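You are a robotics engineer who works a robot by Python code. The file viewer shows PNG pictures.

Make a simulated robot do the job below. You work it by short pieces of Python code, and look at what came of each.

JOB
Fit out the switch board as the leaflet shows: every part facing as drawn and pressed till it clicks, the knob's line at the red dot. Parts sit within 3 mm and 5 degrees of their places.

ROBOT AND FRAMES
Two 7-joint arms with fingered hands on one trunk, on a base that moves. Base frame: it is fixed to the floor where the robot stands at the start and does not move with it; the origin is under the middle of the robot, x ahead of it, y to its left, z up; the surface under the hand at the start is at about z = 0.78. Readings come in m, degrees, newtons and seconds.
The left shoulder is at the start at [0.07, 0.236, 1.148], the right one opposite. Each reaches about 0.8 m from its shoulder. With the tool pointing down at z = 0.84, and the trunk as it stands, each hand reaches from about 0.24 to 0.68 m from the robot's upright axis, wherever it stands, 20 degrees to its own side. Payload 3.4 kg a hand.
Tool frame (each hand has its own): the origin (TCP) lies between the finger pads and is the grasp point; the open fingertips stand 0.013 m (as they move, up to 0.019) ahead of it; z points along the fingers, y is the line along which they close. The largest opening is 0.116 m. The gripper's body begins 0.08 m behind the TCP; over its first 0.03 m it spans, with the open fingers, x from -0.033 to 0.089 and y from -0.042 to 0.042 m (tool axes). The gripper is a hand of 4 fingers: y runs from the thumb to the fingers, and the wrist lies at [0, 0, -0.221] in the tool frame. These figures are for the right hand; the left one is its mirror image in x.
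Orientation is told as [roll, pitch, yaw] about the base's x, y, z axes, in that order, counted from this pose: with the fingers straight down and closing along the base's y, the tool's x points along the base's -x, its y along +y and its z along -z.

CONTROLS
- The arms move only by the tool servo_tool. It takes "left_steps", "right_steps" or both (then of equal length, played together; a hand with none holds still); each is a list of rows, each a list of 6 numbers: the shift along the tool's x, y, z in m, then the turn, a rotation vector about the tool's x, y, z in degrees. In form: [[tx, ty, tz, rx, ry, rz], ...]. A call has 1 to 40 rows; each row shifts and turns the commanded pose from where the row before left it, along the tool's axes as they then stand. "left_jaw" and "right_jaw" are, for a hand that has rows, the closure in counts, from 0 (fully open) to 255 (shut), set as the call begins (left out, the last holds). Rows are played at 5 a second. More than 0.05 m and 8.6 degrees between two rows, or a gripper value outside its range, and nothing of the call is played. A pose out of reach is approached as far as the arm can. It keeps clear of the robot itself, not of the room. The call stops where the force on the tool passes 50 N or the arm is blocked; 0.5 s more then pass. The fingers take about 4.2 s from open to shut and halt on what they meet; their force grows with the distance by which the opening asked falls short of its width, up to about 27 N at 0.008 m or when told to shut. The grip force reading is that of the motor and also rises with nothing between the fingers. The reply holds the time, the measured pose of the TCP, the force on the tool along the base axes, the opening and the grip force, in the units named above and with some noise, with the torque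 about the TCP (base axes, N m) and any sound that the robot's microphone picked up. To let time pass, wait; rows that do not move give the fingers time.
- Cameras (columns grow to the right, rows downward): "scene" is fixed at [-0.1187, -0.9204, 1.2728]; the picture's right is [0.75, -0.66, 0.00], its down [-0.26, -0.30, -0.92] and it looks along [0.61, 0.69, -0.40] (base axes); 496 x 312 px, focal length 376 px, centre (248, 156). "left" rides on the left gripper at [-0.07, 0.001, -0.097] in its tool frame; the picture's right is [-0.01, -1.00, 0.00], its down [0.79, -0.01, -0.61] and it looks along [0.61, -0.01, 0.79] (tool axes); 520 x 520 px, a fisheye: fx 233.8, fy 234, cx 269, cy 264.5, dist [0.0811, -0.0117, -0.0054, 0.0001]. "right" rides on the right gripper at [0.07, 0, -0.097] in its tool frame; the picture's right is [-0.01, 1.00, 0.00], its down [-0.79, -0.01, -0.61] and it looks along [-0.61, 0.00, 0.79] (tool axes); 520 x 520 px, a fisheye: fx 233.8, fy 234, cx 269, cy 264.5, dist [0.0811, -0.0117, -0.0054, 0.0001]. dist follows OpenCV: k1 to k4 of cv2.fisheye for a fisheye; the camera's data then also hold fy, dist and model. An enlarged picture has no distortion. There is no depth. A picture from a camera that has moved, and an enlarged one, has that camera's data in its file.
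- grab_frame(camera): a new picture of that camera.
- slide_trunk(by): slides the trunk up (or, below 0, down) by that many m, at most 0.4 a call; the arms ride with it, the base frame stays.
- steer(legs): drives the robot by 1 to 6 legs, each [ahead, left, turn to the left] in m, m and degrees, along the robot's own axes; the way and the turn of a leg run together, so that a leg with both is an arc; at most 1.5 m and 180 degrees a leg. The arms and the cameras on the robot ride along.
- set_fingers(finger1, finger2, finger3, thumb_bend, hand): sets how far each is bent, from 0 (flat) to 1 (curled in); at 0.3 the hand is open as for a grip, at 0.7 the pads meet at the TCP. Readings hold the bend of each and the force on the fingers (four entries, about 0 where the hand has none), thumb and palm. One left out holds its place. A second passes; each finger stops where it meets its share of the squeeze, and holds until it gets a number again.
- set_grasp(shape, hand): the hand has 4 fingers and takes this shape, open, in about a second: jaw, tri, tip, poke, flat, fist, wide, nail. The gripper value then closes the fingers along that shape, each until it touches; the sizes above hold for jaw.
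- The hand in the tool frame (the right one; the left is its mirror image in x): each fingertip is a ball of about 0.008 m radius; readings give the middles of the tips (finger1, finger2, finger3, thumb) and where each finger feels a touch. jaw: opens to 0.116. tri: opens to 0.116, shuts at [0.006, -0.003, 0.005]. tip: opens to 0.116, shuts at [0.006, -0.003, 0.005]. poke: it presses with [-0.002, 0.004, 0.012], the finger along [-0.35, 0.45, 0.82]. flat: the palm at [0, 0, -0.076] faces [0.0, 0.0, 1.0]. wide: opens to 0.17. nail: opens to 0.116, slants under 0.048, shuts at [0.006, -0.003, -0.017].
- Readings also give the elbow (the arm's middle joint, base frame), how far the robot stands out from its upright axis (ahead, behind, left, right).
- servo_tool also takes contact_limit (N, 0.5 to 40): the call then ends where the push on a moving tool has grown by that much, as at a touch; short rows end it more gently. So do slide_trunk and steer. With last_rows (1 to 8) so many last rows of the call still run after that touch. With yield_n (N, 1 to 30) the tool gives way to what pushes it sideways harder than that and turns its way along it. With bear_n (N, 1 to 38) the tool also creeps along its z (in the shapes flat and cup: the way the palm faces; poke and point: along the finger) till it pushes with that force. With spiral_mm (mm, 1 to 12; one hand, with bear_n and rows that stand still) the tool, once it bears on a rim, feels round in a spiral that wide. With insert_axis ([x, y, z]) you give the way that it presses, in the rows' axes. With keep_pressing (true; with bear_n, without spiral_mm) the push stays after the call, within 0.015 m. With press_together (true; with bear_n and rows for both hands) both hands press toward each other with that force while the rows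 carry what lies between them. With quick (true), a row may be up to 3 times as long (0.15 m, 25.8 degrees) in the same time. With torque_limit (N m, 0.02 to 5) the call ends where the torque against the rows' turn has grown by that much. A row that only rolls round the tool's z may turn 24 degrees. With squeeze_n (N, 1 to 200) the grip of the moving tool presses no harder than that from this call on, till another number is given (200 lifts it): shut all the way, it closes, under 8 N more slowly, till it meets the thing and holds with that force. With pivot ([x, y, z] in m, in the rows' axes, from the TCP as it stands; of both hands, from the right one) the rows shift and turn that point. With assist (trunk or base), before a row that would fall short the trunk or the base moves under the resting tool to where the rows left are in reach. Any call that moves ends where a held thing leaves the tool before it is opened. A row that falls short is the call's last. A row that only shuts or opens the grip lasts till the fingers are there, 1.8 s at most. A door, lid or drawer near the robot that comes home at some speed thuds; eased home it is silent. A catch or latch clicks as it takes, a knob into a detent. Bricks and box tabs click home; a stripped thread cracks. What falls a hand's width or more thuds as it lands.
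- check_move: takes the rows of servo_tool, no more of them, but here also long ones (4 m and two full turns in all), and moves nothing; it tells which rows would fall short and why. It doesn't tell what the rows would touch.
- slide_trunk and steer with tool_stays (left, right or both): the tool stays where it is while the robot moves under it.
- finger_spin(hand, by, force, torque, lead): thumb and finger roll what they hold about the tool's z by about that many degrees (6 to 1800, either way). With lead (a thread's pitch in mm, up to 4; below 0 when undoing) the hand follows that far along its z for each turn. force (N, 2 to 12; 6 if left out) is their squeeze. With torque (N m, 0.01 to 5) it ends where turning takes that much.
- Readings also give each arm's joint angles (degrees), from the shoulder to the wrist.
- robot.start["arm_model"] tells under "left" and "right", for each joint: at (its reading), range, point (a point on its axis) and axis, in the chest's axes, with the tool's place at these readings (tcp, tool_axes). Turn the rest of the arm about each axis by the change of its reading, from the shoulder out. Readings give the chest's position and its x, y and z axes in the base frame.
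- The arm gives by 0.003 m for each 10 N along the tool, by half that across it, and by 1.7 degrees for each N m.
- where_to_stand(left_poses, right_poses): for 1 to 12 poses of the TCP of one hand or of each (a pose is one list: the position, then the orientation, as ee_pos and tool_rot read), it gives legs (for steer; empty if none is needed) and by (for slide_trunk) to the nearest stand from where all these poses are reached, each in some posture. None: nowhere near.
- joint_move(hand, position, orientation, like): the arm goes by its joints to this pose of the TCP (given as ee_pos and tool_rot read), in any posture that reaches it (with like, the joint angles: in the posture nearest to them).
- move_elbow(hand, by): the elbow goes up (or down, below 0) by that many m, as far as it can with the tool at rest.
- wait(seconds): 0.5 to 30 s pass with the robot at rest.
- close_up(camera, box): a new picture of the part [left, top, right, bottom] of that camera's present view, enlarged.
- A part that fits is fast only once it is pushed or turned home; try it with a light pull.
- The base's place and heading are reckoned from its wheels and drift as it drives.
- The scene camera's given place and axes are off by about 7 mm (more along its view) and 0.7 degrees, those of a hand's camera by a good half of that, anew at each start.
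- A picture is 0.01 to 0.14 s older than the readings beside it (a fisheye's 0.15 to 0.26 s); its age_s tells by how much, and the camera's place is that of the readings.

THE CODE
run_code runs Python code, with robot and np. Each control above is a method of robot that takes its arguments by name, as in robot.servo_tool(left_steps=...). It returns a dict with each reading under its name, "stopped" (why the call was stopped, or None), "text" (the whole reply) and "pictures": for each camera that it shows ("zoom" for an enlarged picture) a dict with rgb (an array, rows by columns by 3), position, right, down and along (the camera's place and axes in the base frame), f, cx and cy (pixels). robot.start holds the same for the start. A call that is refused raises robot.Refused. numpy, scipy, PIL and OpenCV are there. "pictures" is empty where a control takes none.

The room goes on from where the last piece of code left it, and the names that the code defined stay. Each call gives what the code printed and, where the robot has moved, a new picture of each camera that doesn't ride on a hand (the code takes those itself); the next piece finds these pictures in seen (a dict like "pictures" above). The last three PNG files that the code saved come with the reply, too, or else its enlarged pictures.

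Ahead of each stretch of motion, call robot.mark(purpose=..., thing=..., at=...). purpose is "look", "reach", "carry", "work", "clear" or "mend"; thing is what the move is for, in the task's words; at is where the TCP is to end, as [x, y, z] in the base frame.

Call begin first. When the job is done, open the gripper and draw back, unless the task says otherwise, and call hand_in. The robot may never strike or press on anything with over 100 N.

Request:
begin()

```text
The code runs in /workdir/runs/start0.
time_s: 0.0
left_ee_pos: [0.4469, -0.026, 1.0919]
left_tool_rot: [0.1, 0.0, 0.0]
left_contact_force: [-0.7, -0.5, -0.1]
left_ft_torque: [-0.04, 0.01, 0.01]
left_width: 0.1156
left_grasp_force: 0.1
left_shape: jaw
left_bend: [0.3, 0.3, 0.3, 0.3]
left_finger forces: [0.0, 0.1, 0.0, 0.1, 0.0, 0.0]
left_fingertips: [[-0.019, 0.0663, 0.0049], [0.019, 0.066, 0.0043], [0.0197, -0.0656, 0.0047], [-0.0184, -0.0659, 0.005]]
left_joint angles: [102.8, 7.4, -75.8, 77.8, -80.5, 107.9, -16.5]
left_elbow: [0.3341, 0.2417, 1.2164]
right_ee_pos: [0.2719, -0.3892, 1.1168]
right_tool_rot: [0.1, 0.1, -0.1]
right_contact_force: [0.1, -0.5, -1.2]
right_ft_torque: [0.03, 0.01, -0.02]
right_width: 0.1161
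right_grasp_force: 0.1
right_shape: jaw
right_bend: [0.3, 0.3, 0.3, 0.3]
right_finger forces: [0.0, 0.1, 0.1, 0.0, 0.0, 0.0]
right_fingertips: [[0.0191, 0.0659, 0.0055], [-0.0183, 0.066, 0.0055], [-0.019, -0.066, 0.0043], [0.018, -0.0662, 0.0053]]
right_joint angles: [43.3, 129.0, -18.8, 125.9, -49.6, 96.3, 106.9]
right_elbow: [-0.0227, -0.4538, 1.285]
trunk travel left (down, up): [-0.655, 0.285]
robot x, y, heading: [0.0031, -0.0001, -0.1]
stands out: [0.543, 0.263, 0.309, 0.529]
chest position: [0.002, -0.0023, 1.1483]
chest axes: [[1.0, 0.0, -0.0019], [0.0, 1.0, 0.0014], [0.0019, -0.0014, 1.0]]
at 0 s; pictures: scene
```

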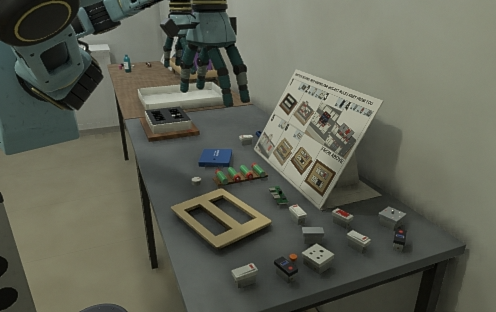

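```python
from PIL import Image
import cv2, json
def save(p,name,scale=1):
    im=Image.fromarray(p['rgb'])
    if scale!=1: im=im.resize((int(im.width*scale),int(im.height*scale)),Image.LANCZOS)
    im.save(name)
print(robot.start.keys())
r=robot.close_up(camera='scene',box=[250,60,390,215]); z=r['pictures']['zoom']; print(z['rgb'].shape,{k:v for k,v in z.items() if k!='rgb'}); save(z,'leaf.png')
print(r['text'])
L0=robot.grab_frame(camera='left')['pictures']['left']; save(L0,'l.png',2)
R0=robot.grab_frame(camera='right')['pictures']['right']; save(R0,'r.png',2)
print({k:v for k,v in R0.items() if k!='rgb'})
print(robot.start['arm_model'])
```

```text
dict_keys(['stopped', 'text', 'time_s', 'left_ee_pos', 'left_tool_rot', 'left_contact_force', 'left_ft_torque', 'left_width', 'left_grasp_force', 'left_shape', 'left_bend', 'left_finger forces', 'left_fingertips', 'left_joint angles', 'left_elbow', 'right_ee_pos', 'right_tool_rot', 'right_contact_force', 'right_ft_torque', 'right_width', 'right_grasp_force', 'right_shape', 'right_bend', 'right_finger forces', 'right_fingertips', 'right_joint angles', 'right_elbow', 'trunk travel left (down, up)', 'robot x, y, heading', 'stands out', 'chest position', 'chest axes', 'pictures', 'arm_model'])
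(312, 496, 3) {'position': array([-0.1187, -0.9204,  1.2728]), 'right': array([ 0.7491, -0.6624,  0.    ]), 'down': array([-0.264 , -0.2985, -0.9172]), 'along': array([ 0.6076,  0.6871, -0.3985]), 'f': 756.0, 'cx': 103.1, 'cy': 193.2, 'age_s': 0.036}
2.01 times; it has an f, cx and cy of its own
{'position': array([ 0.2011, -0.3891,  1.2131]), 'right': array([8.9e-03, 1.0e+00, 2.0e-04]), 'down': array([ 0.796 , -0.0072,  0.6053]), 'along': array([ 0.6053, -0.0052, -0.796 ]), 'f': 233.8, 'cx': 269.0, 'cy': 264.5, 'fy': 234.0, 'dist': array([ 0.0811, -0.0117, -0.0054,  0.0001]), 'model': 'fisheye', 'age_s': 0.208}
{'left': {'at': [102.8, 7.38, -75.79, 77.82, -80.5, 107.85, -16.48], 'range': [[-66.0, 170.0], [-23.0, 147.0], [-147.0, 147.0], [2.0, 144.0], [-164.0, 164.0], [-115.0, 115.0], [-172.0, 172.0]], 'point': [[0.0678, 0.1708, 0.0], [0.0678, 0.2377, -0.0001], [0.1472, 0.2483, 0.018], [0.3341, 0.2454, 0.0681], [0.3869, 0.1662, 0.1027], [0.4424, -0.022, 0.1665], [0.4426, -0.0221, 0.1115]], 'axis': [[0.0, -1.0, 0.0014], [-0.2234, 0.0014, 0.9747], [-0.9667, -0.1287, -0.2214], [0.2473, -0.2449, -0.9375], [-0.2689, 0.9122, -0.3092], [0.9589, 0.2836, 0.0027], [-0.0034, 0.0019, 1.0]], 'slides': [False, False, False, False, False, False, False], 'tcp': [0.4432, -0.0224, -0.0549], 'tool_axes': [[-1.0, 0.0, -0.0034], [0.0, 1.0, -0.0019], [0.0034, -0.0019, -1.0]]}, 'right': {'at': [43.28, 129.04, -18.79, 125.86, -49.58, 96.27, 106.94], 'range': [[-66.0, 170.0], [-23.0, 147.0], [-147.0, 147.0], [2.0, 144.0], [-164.0, 164.0], [-115.0, 115.0], [-172.0, 172.0]], 'point': [[0.0678, -0.1675, 0.0005], [0.0678, -0.2344, 0.0006], [0.0323, -0.2981, 0.0382], [-0.0259, -0.4525, 0.1395], [0.0708, -0.4457, 0.1688], [0.267, -0.3857, 0.1918], [0.2671, -0.3858, 0.1368]], 'axis': [[0.0, -1.0, 0.0014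], [-0.7267, -0.001, -0.687], [-0.4327, -0.7761, 0.4588], [-0.2711, 0.5974, 0.7548], [0.9503, 0.2907, 0.1113], [-0.2922, 0.9563, -0.0028], [0.0027, -0.0021, -1.0]], 'slides': [False, False, False, False, False, False, False], 'tcp': [0.2676, -0.3862, -0.0296], 'tool_axes': [[-1.0, -0.0008, -0.0027], [-0.0008, 1.0, -0.0021], [0.0027, -0.0021, -1.0]]}}
at 0 s; pictures: leaf.png, l.png, r.png
```

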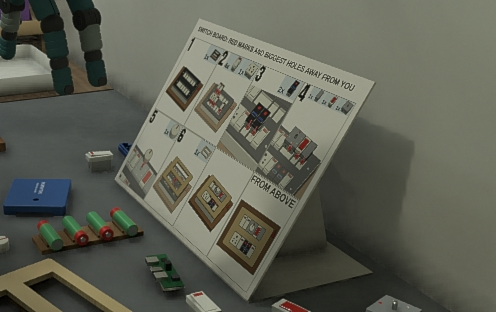

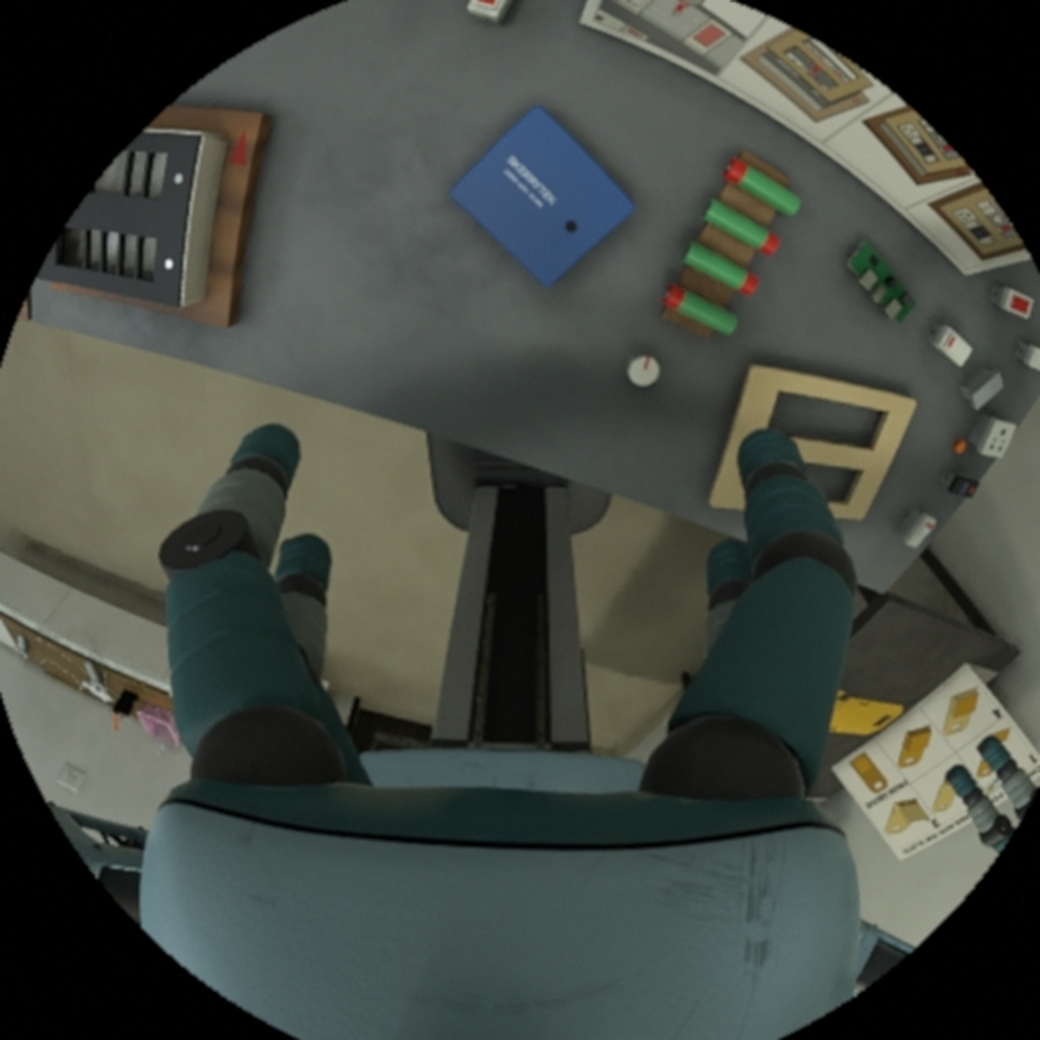

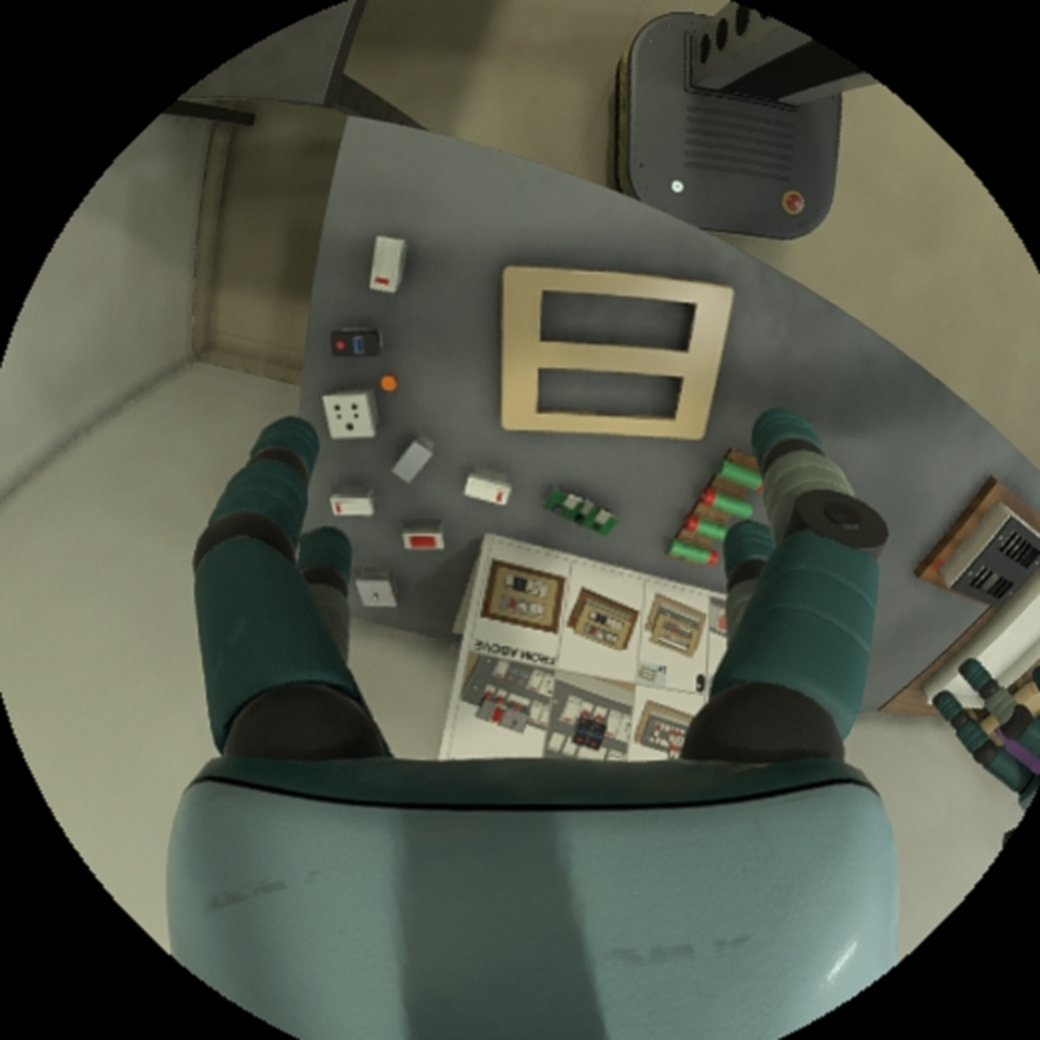

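```python
def zoom(cam,box):
    return robot.close_up(camera=cam,box=[float(b) for b in box])['pictures']['zoom']
def ray(p,u,v):
    if p.get('model')=='fisheye':
        K=np.array([[p['f'],0,p['cx']],[0,p['fy'],p['cy']],[0,0,1.]])
        xd=(u-p['cx'])/p['f']; yd=(v-p['cy'])/p['fy']; td=np.hypot(xd,yd); k=p['dist']; t=td
        for i in range(30):
            t-= (t*(1+k[0]*t**2+k[1]*t**4+k[2]*t**6+k[3]*t**8)-td)/(1+3*k[0]*t**2+5*k[1]*t**4+7*k[2]*t**6+9*k[3]*t**8)
        s=np.sin(t)/max(td,1e-9); d=np.array([xd*s,yd*s,np.cos(t)])
    else:
        d=np.array([(u-p['cx'])/p['f'],(v-p['cy'])/p.get('fy',p['f']),1.])
    d=d[0]*np.array(p['right'])+d[1]*np.array(p['down'])+d[2]*np.array(p['along'])
    return d/np.linalg.norm(d)
def hit(p,u,v,z):
    d=ray(p,u,v); o=np.array(p['position']); return o+d*(z-o[2])/d[2]
def proj(p,X):
    X=np.asarray(X,float)-np.array(p['position'])
    x=X@np.array(p['right']);y=X@np.array(p['down']);z=X@np.array(p['along'])
    if p.get('model')=='fisheye':
        r=np.hypot(x,y); t=np.arctan2(r,z);k=p['dist']; td=t*(1+k[0]*t**2+k[1]*t**4+k[2]*t**6+k[3]*t**8)
        s=td/np.maximum(r,1e-12)
        return np.stack([p['cx']+p['f']*x*s,p['cy']+p['fy']*y*s],-1)
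    z=np.where(z>1e-6,z,1e-6)
    return np.stack([p['cx']+p['f']*x/z,p['cy']+p.get('fy',p['f'])*y/z],-1)
def tri(obs):
    A=np.zeros((3,3));b=np.zeros(3)
    for p,u,v in obs:
        d=ray(p,u,v);M=np.eye(3)-np.outer(d,d);A+=M;b+=M@np.array(p['position'])
    X=np.linalg.solve(A,b)
    res=[np.linalg.norm(np.cross(X-np.array(p['position']),ray(p,u,v))) for p,u,v in obs]
    return X,np.round(res,4)
def mosaic(ps,G):
    out=np.zeros(G.shape[:2]+(3,),np.float32);W=np.zeros(G.shape[:2],np.float32)
    for p in ps:
        uv=proj(p,G).astype(np.float32); h,w=p['rgb'].shape[:2]
        m=np.minimum(np.minimum(uv[...,0],w-1-uv[...,0]),np.minimum(uv[...,1],h-1-uv[...,1])).clip(0,20)
        im=cv2.remap(p['rgb'],uv[...,0]-0.5,uv[...,1]-0.5,cv2.INTER_CUBIC,borderMode=cv2.BORDER_REPLICATE)
        out+=im*m[...,None];W+=m
    return (out/np.maximum(W,1e-6)[...,None]).clip(0,255).astype(np.uint8)
S0=robot.grab_frame(camera='scene')['pictures']['scene']
tiles=[]
for y in range(62,180,36):
    for x in (248,305):
        tiles.append(zoom('scene',[x,y,x+82,y+52]))
print(tiles[0]['rgb'].shape,tiles[0]['f'])
# leaflet corners in z
c=[(199,19),(376,82),(249,301),(115,179)]
P3=hit(z,*c[2],0.782);P4=hit(z,*c[3],0.782);print(P3,P4)
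print(tri([(z,249,301),(R0,486/2,534/2),(L0,968/2,274/2)]))
H=cv2.getPerspectiveTransform(np.float32([[0,0],[1600,0],[1600,1000],[0,1000]]),np.float32(c))
gx,gy=np.meshgrid(np.arange(1600),np.arange(1000))
q=np.stack([gx,gy,np.ones_like(gx)],-1)@H.T; q=q[...,:2]/q[...,2:]
G=np.array(z['position'])+((q[...,0]-z['cx'])/z['f'])[...,None]*z['right']+((q[...,1]-z['cy'])/z['f'])[...,None]*z['down']+z['along']
leafS=mosaic(tiles,G)
Image.fromarray(leafS).save('leaf.png')
```

```text
(312, 496, 3) 2253.6
[ 0.54386881 -0.44127084  0.782     ] [ 0.68500681 -0.04212173  0.782     ]
(array([ 0.53066213, -0.4499869 ,  0.78893967]), array([0.0023, 0.0019, 0.0028]))
at 0 s; pictures: leaf.png
```

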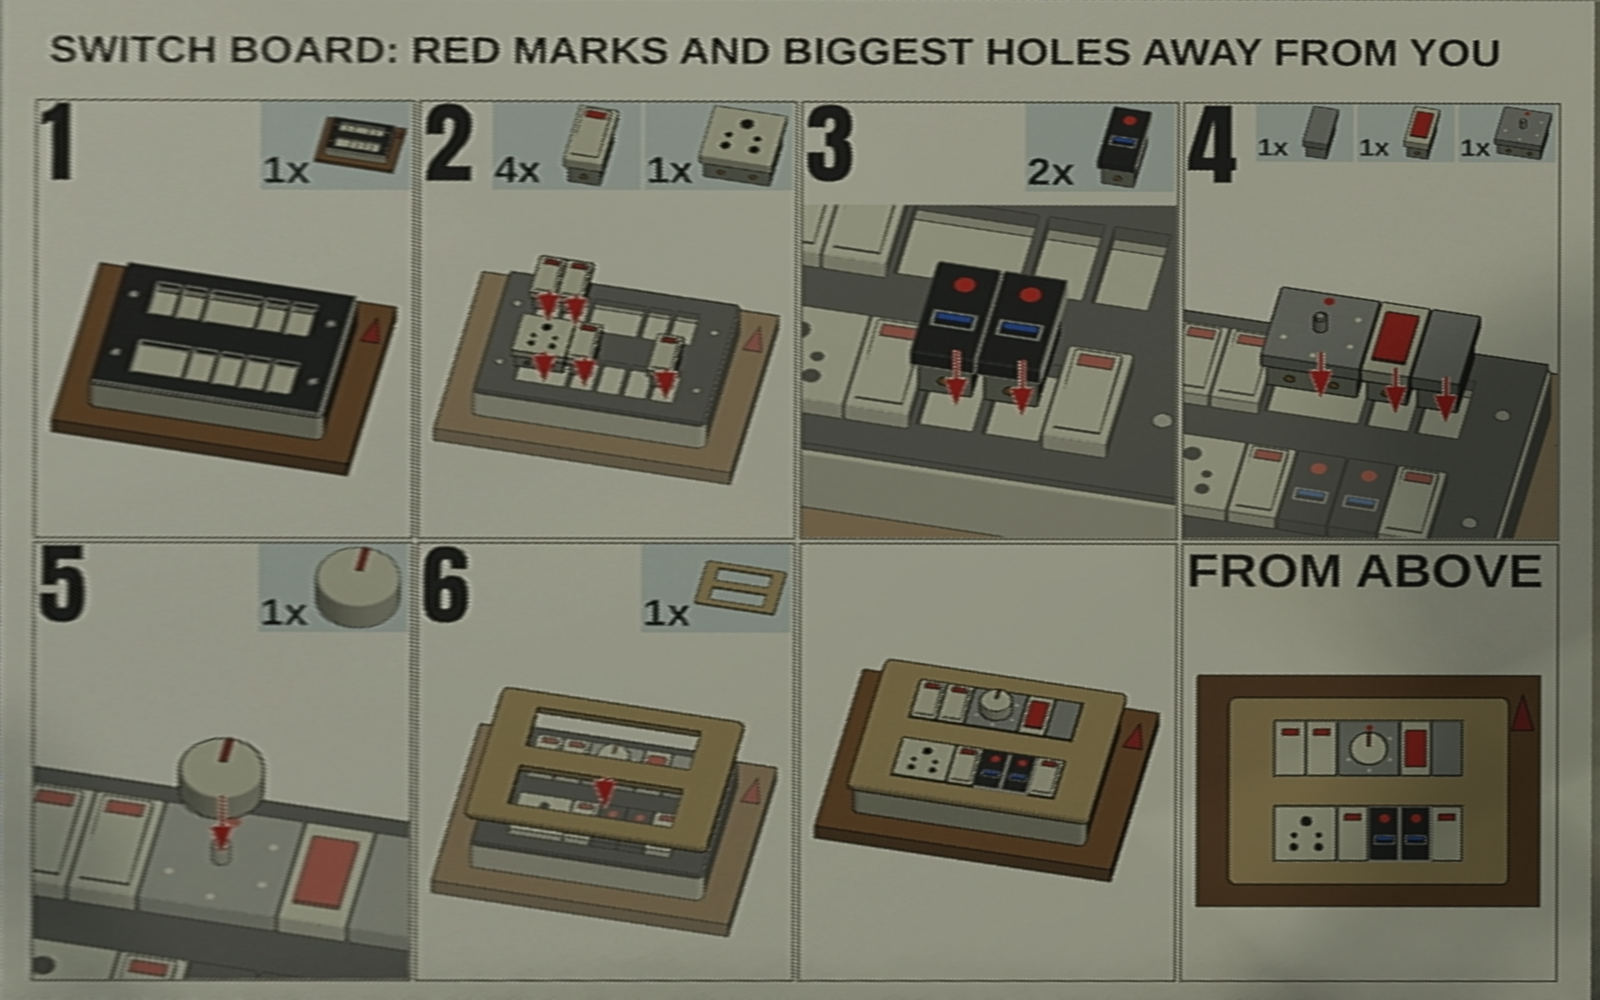

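```python
def tilezoom(cam,box,n=86):
    x0,y0,x1,y1=box; out=[]
    w,h=(82,52) if cam=='scene' else (n,n)
    W,Hh=(496,312) if cam=='scene' else (520,520)
    nx=max(1,int(np.ceil((x1-x0-w)/(w*0.8)))+1); ny=max(1,int(np.ceil((y1-y0-h)/(h*0.8)))+1)
    for y in np.linspace(y0,max(y0,y1-h),ny):
        for x in np.linspace(x0,max(x0,x1-w),nx):
            x=min(max(x,0),W-w);y=min(max(y,0),Hh-h)
            try: out.append(zoom(cam,[x,y,x+w,y+h]))
            except robot.Refused as e: print('ref',e)
    return out
def topgrid(xc,yc,z,wx,wy,res,yaw=0):
    # picture: up = +x(rotated by yaw), left = +y
    nx=int(wx/res);ny=int(wy/res)
    a=(nx/2-np.arange(nx)-0.5)*res; b=(ny/2-np.arange(ny)-0.5)*res
    A,B=np.meshgrid(a,b,indexing='ij'); c,s=np.cos(np.radians(yaw)),np.sin(np.radians(yaw))
    return np.stack([xc+c*A-s*B,yc+s*A+c*B,np.full_like(A,z)],-1)
def virt(p,target,f,w,h,up=(0,0,1)):
    o=np.array(p['position']);al=np.array(target)-o;al/=np.linalg.norm(al)
    r=np.cross(al,up);r/=np.linalg.norm(r);d=np.cross(al,r)
    return dict(position=o,right=r,down=d,along=al,f=f,cx=w/2,cy=h/2,w=w,h=h)
def render(ps,v):
    gx,gy=np.meshgrid(np.arange(v['w'])+0.5,np.arange(v['h'])+0.5)
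    G=v['position']+0.4*(((gx-v['cx'])/v['f'])[...,None]*v['right']+((gy-v['cy'])/v['f'])[...,None]*v['down']+v['along'])
    v=dict(v);v['rgb']=mosaic(ps,G);return v
TS=tilezoom('scene',[160,120,420,300])
VS=render(TS,virt(S0,[0.36,-0.5,0.79],2000,1600,1000)); save(VS,'a.png')
TR=tilezoom('right',[140,105,385,315])
VR=render(TR,virt(R0,[0.34,-0.49,0.79],1400,1400,1300,up=(1,0,0))); save(VR,'b.png')
TSb=tilezoom('scene',[130,95,215,147])
VSb=render(TSb,virt(S0,hit(S0,171,122,0.8),4400,1000,620)); save(VSb,'c.png'); print(hit(S0,171,122,0.8))
```

```text
[0.59757118 0.35336969 0.8       ]
at 0 s; pictures: a.png, b.png, c.png
```

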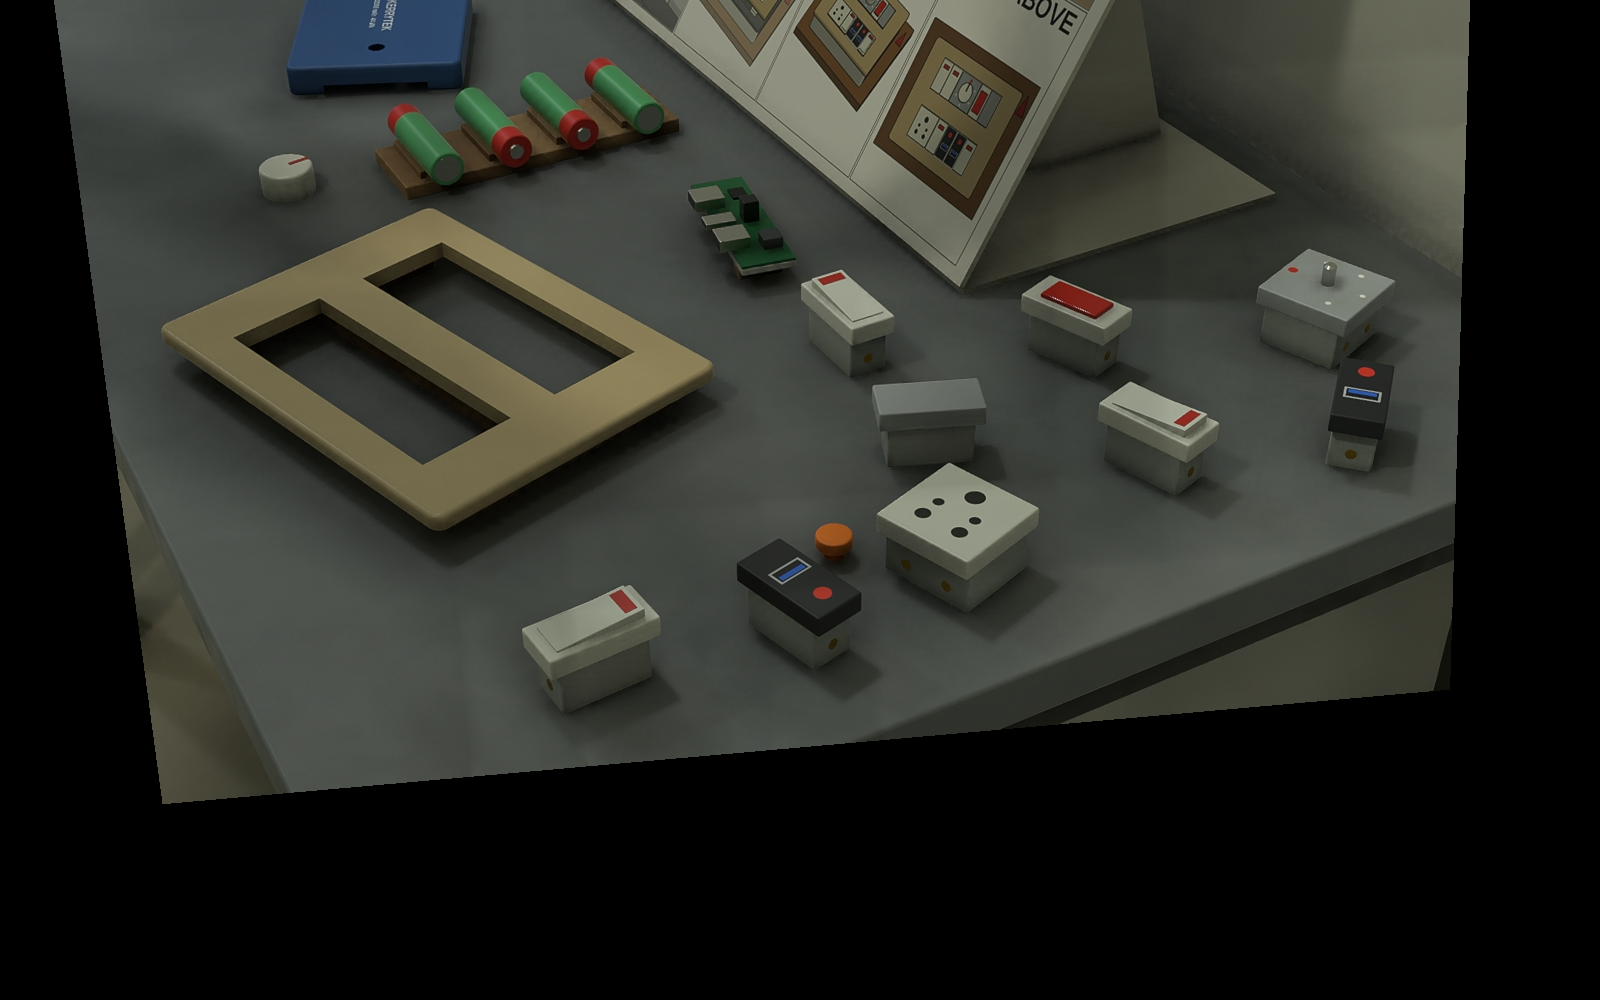

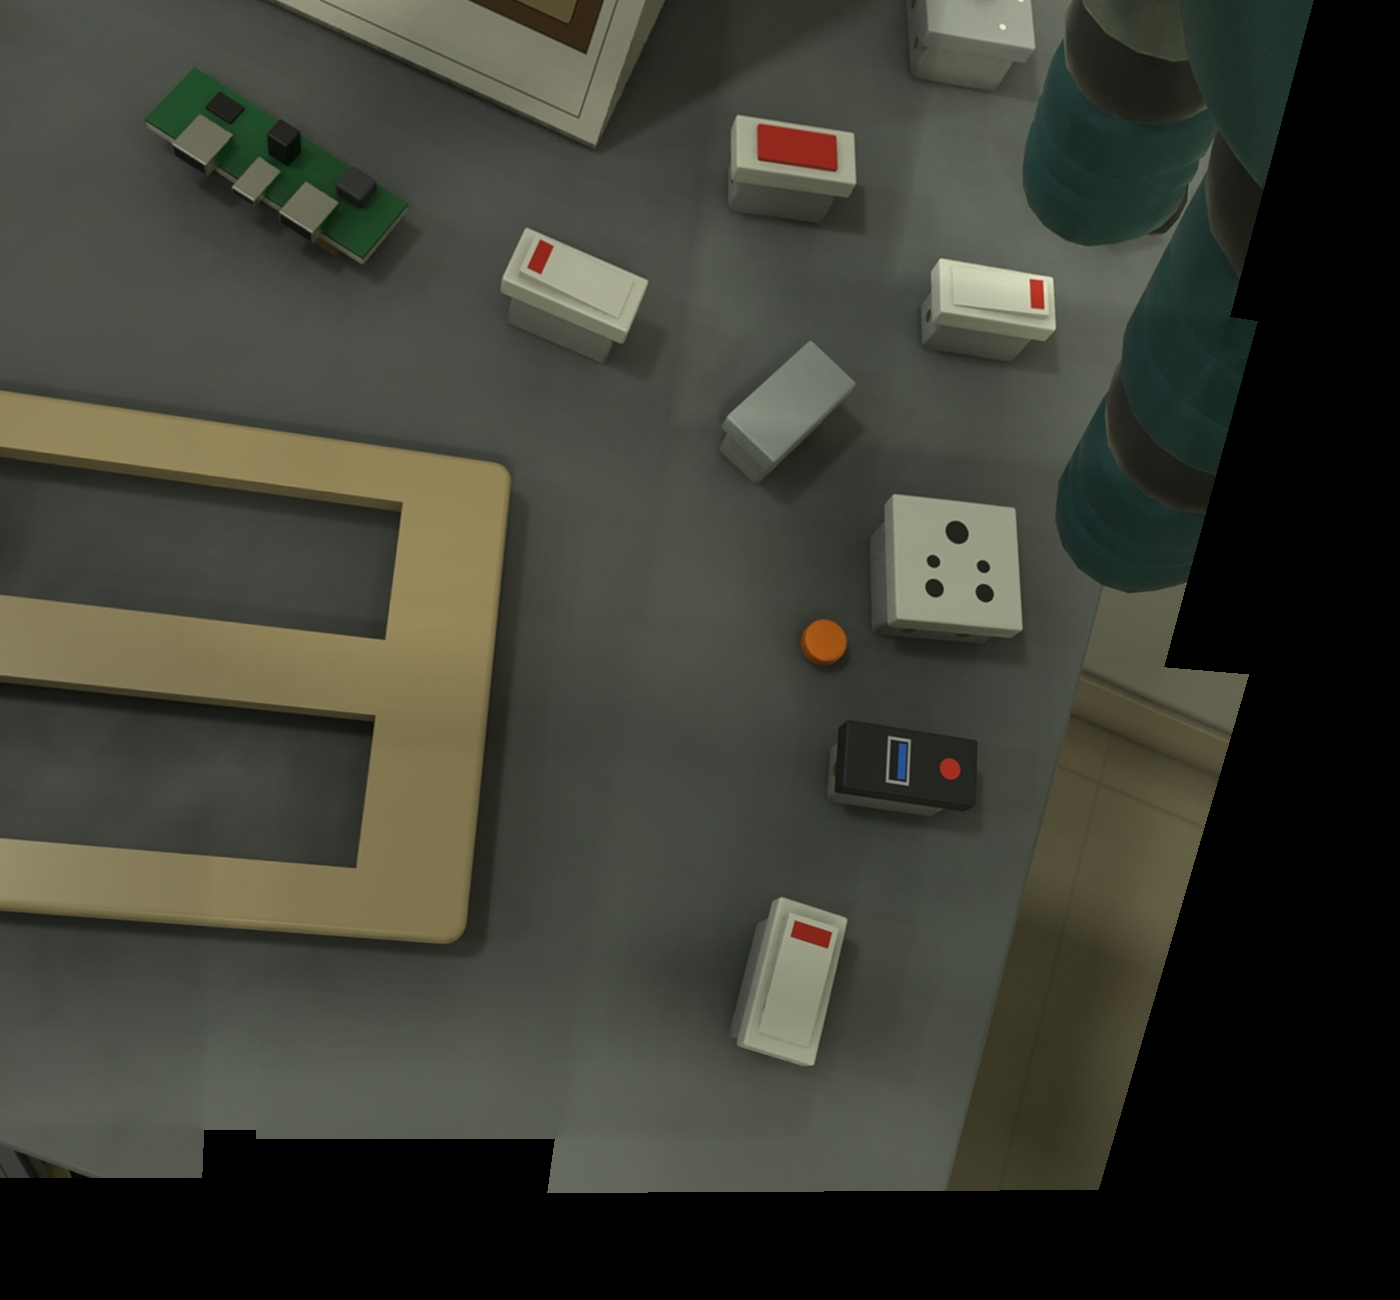

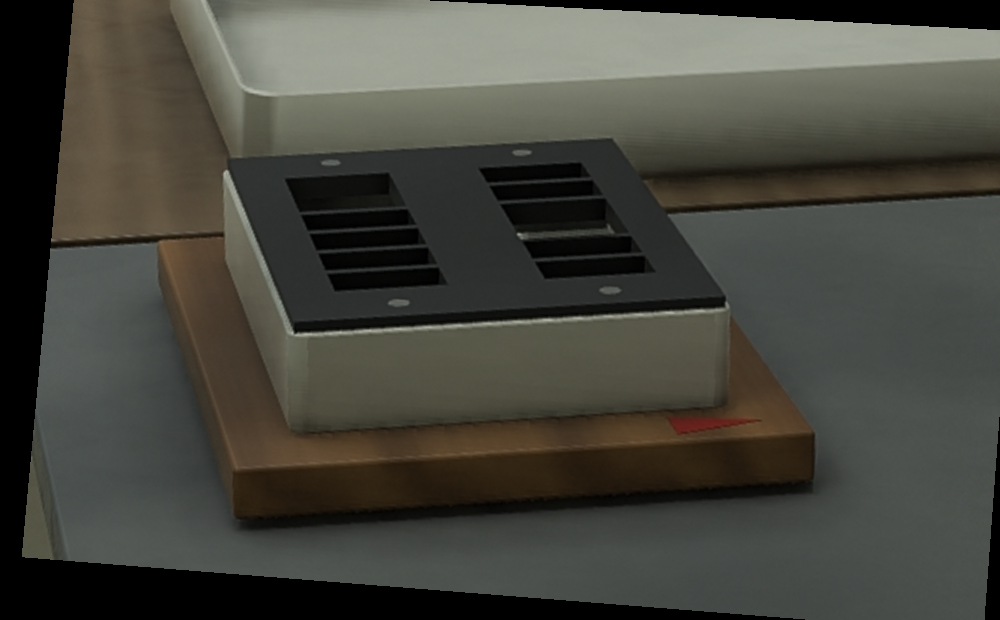

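```python
TLb=tilezoom('left',[10,40,150,175])
VLb=render(TLb,virt(L0,[0.55,0.28,0.8],1600,1200,1100,up=(1,0,0))); save(VLb,'a.png')
TL=tilezoom('left',[200,0,520,285])
VL=render(TL,virt(L0,[0.5,-0.2,0.79],750,1500,1400,up=(1,0,0))); save(VL,'b.png')
VS2=render(TS,virt(S0,hit(S0,246,141,0.8),4400,1000,620)); save(VS2,'c.png'); print(hit(S0,246,139,0.8))
```

```text
[0.69655953 0.01217323 0.8       ]
at 0 s; pictures: a.png, b.png, c.png
```

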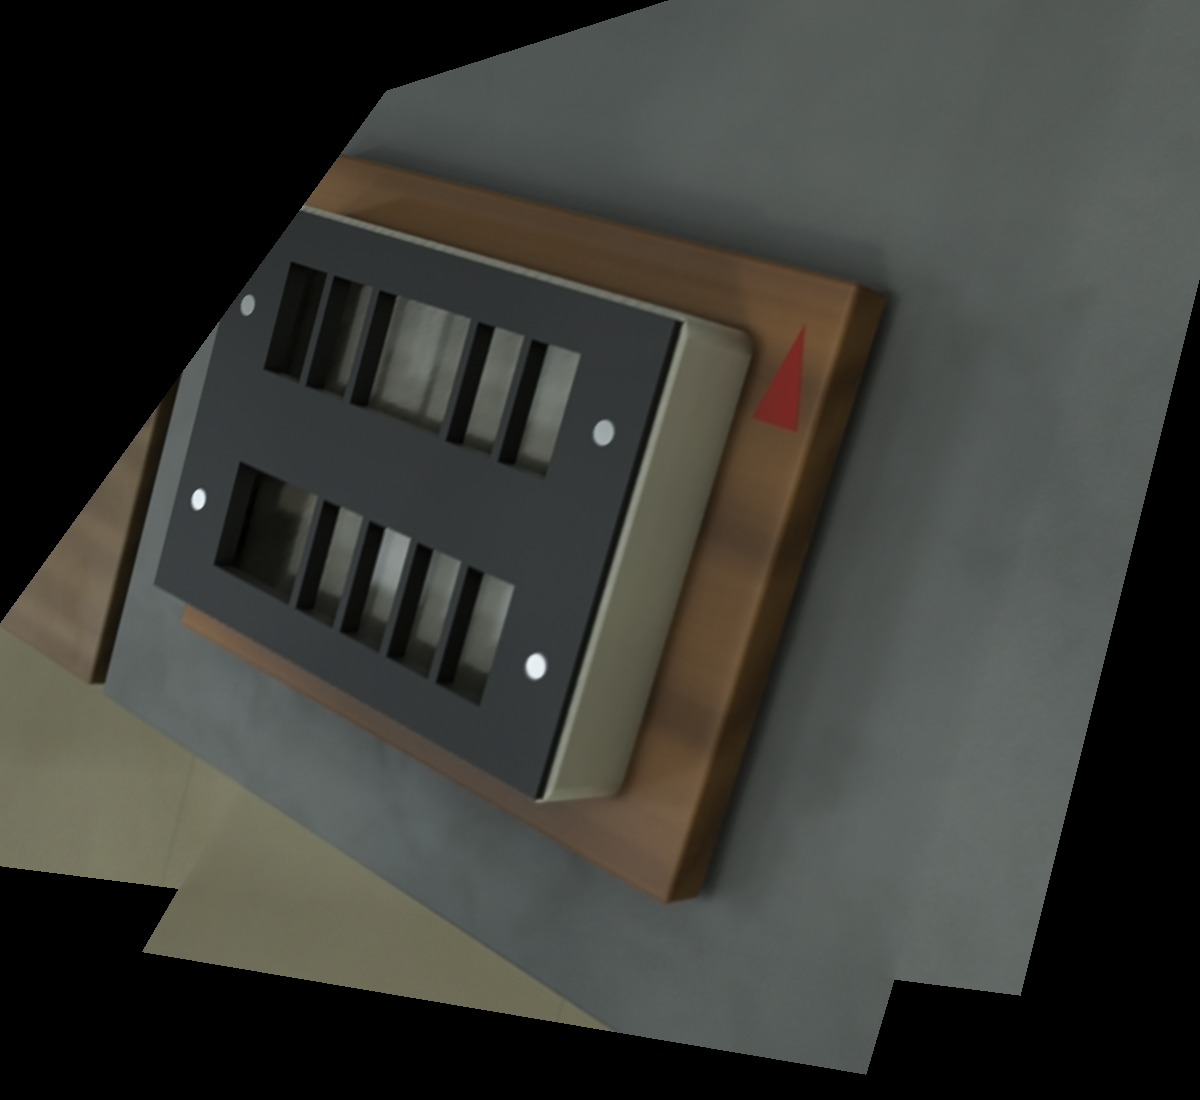

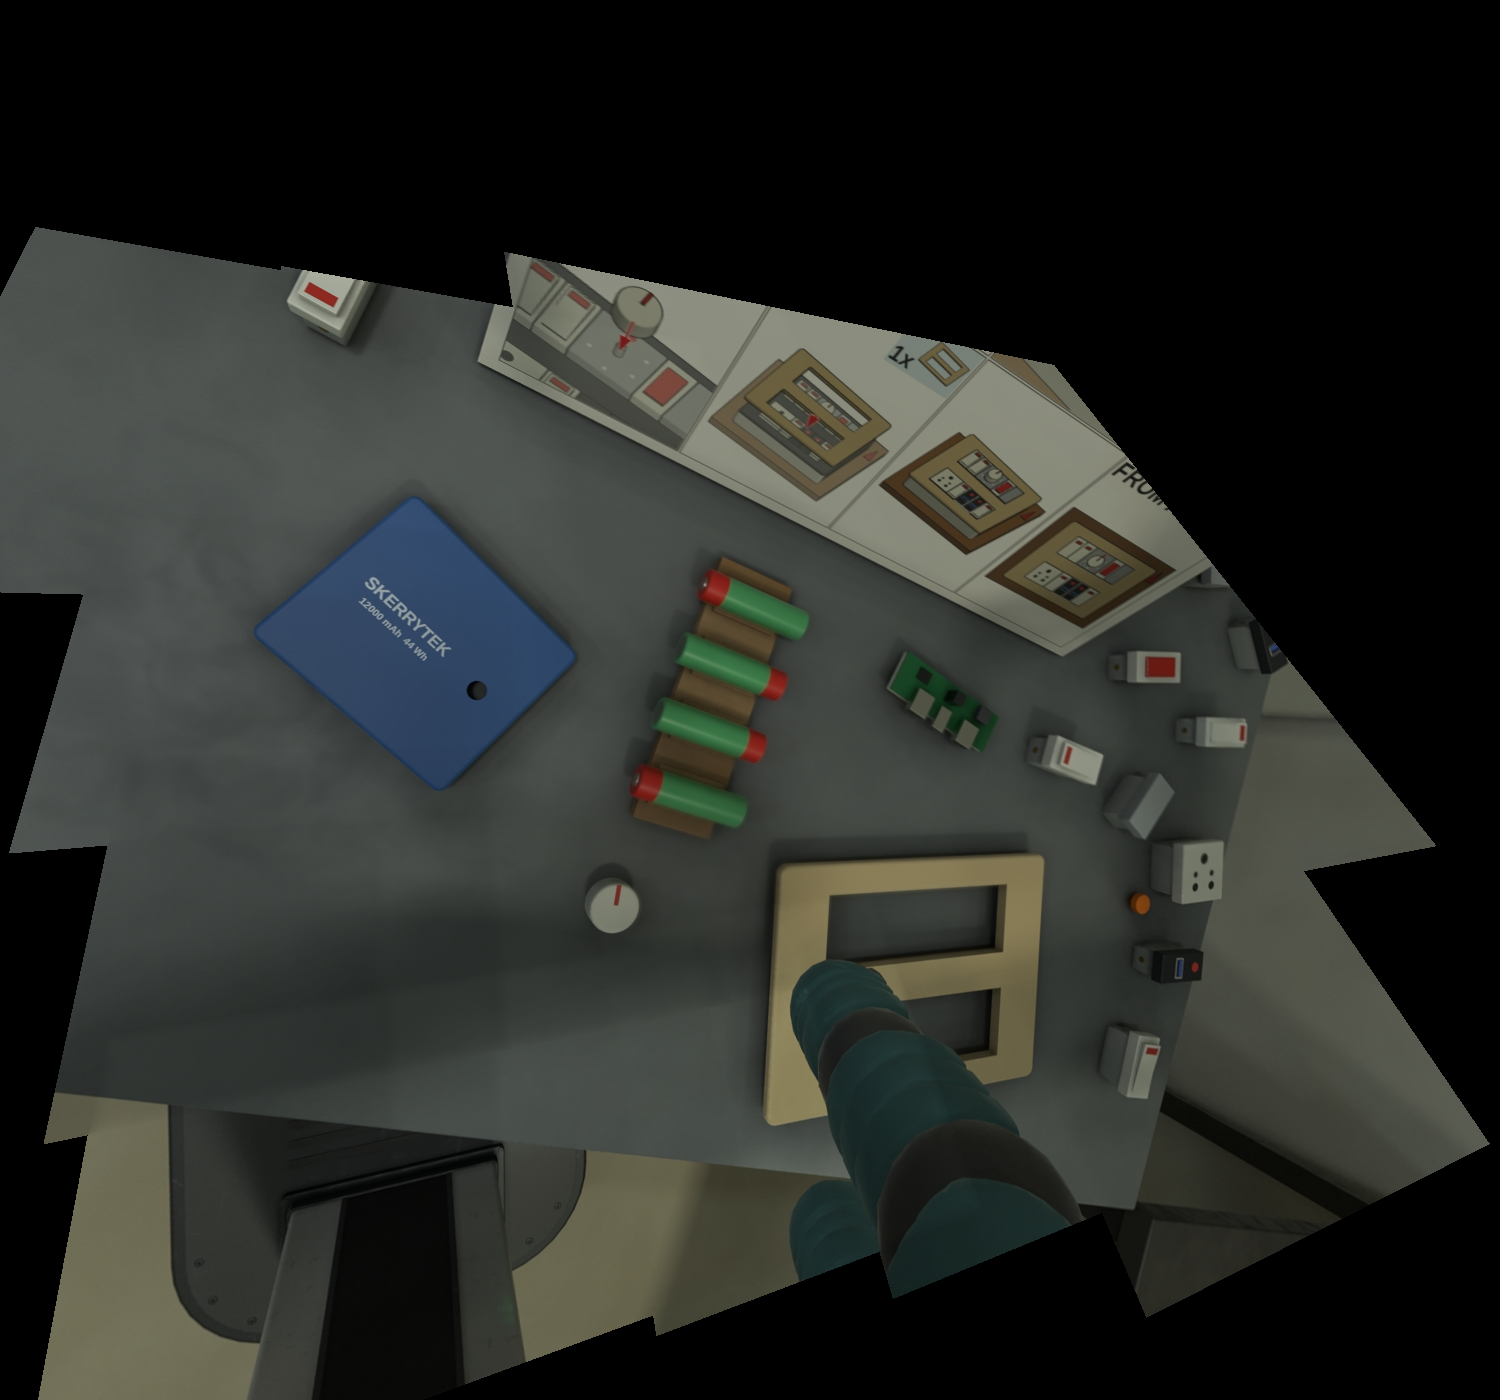

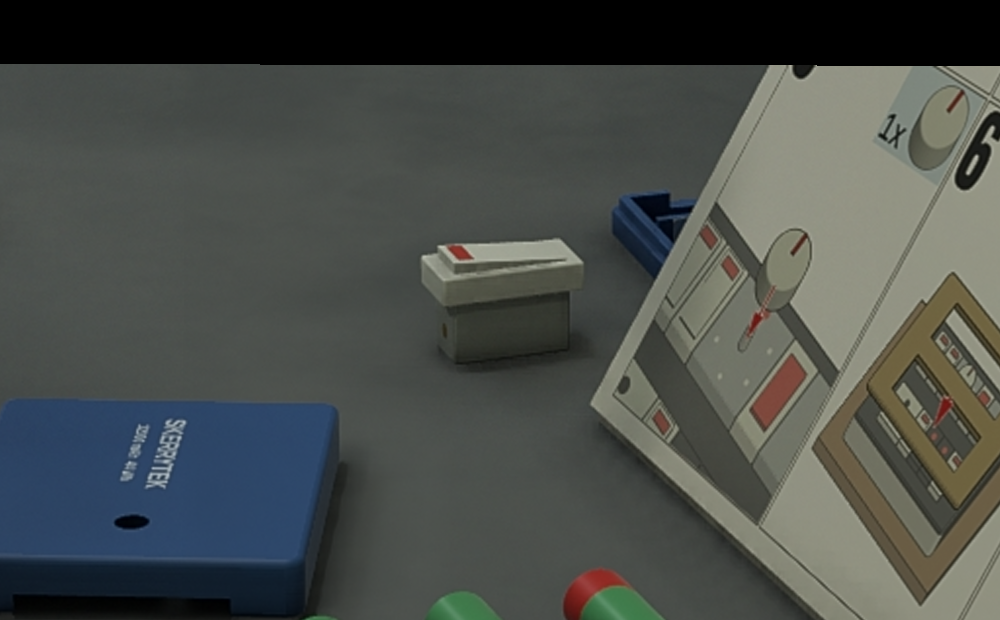

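```python
obs={
'sock':[(VS,975,497),(VR,957,532),(VL,1204,858)],
'usb1':[(VS,822,593),(VR,950,769),(VL,1195,967)],
'swA':[(VS,623,601),(VR,811,934),(VL,1152,1051)],
'swB':[(VS,832,278),(VR,540,257),(VL,1068,756)],
'swC':[(VS,1187,417),(VR,1037,294),(VL,1242,733)],
'or':[(VS,834,535),(VR,825,641),(VL,1142,904)],
'f1':[(VS,634,352),(VR,402,502),(VL,1006,885)],
'f2':[(VS,555,394),(VR,385,640),(VL,1003,949)],
'f3':[(VS,511,418),(VR,375,716),(VL,1000,988)],
'f4':[(VS,423,464),(VR,357,868),(VL,996,1055)],
'f5':[(VS,443,243),(VL,829,895)],
'knob':[(VS,286,166),(VL,614,908)],
's1':[(VSb,399,302),(VLb,536,666)],
's2':[(VSb,610,290),(VLb,603,432)],
's3':[(VSb,331,162),(VLb,198,499)],
's4':[(VSb,522,152),(VLb,247,305)],
'swD':[(VS2,459,252),(VL,321,294)]}
for k,o in obs.items():
    X,res=tri(o);print(k,np.round(X,4),res)
TRb=tilezoom('right',[434,225,520,315])
VRb=render(TRb,virt(R0,[0.55,0.28,0.8],3000,1000,800)); save(VRb,'a.png')
TR2=tilezoom('right',[140,255,226,341])
VR2=render(TR2,virt(R0,[0.6,-0.62,0.8],2500,1000,900,up=(1,0,0))); save(VR2,'b.png')
VR3=render(TR,virt(R0,[0.34,-0.32,0.79],1800,1200,1000,up=(1,0,0))); save(VR3,'c.png')
print(np.std([t['position'] for t in TR],0),np.std([t['position'] for t in TL],0))
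print({k:v for k,v in TR[0].items() if k!='rgb'})
```

```text
sock [ 0.3782 -0.5696  0.8136] [0.0027 0.0025 0.005 ]
usb1 [ 0.2969 -0.5623  0.8137] [0.003  0.003  0.0059]
swA [ 0.2444 -0.5141  0.8164] [0.0034 0.0035 0.0068]
swB [ 0.4617 -0.4275  0.8155] [0.003  0.0027 0.0046]
swC [ 0.4716 -0.6043  0.8174] [0.0027 0.002  0.0045]
or [ 0.3433 -0.5287  0.7944] [0.0033 0.0029 0.0058]
f1 [ 0.376  -0.3884  0.802 ] [0.003  0.0037 0.0058]
f2 [ 0.3317 -0.3863  0.8016] [0.0031 0.0035 0.0051]
f3 [ 0.3071 -0.3848  0.8019] [0.0036 0.0039 0.0066]
f4 [ 0.2621 -0.3823  0.802 ] [0.0038 0.0044 0.0072]
f5 [ 0.3856 -0.2492  0.8008] [0.0037 0.0037]
knob [ 0.3921 -0.1199  0.7945] [0.0032 0.0032]
s1 [0.5145 0.2726 0.8388] [0.0003 0.0003]
s2 [0.5796 0.2482 0.8393] [0.0001 0.0001]
s3 [0.5717 0.4296 0.8379] [0.0007 0.0007]
s4 [0.6363 0.404  0.8388] [0.0011 0.0011]
swD [0.6788 0.0114 0.8155] [0.0007 0.0007]
[2.77555756e-17 0.00000000e+00 2.22044605e-16] [0.00000000e+00 0.00000000e+00 2.22044605e-16]
{'position': array([ 0.2011, -0.3891,  1.2131]), 'right': array([8.9e-03, 1.0e+00, 2.0e-04]), 'down': array([ 0.796 , -0.0072,  0.6053]), 'along': array([ 0.6053, -0.0052, -0.796 ]), 'f': 971.8, 'cx': 690.5, 'cy': 835.5, 'age_s': 0.208}
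at 0 s; pictures: a.png, b.png, c.png
```

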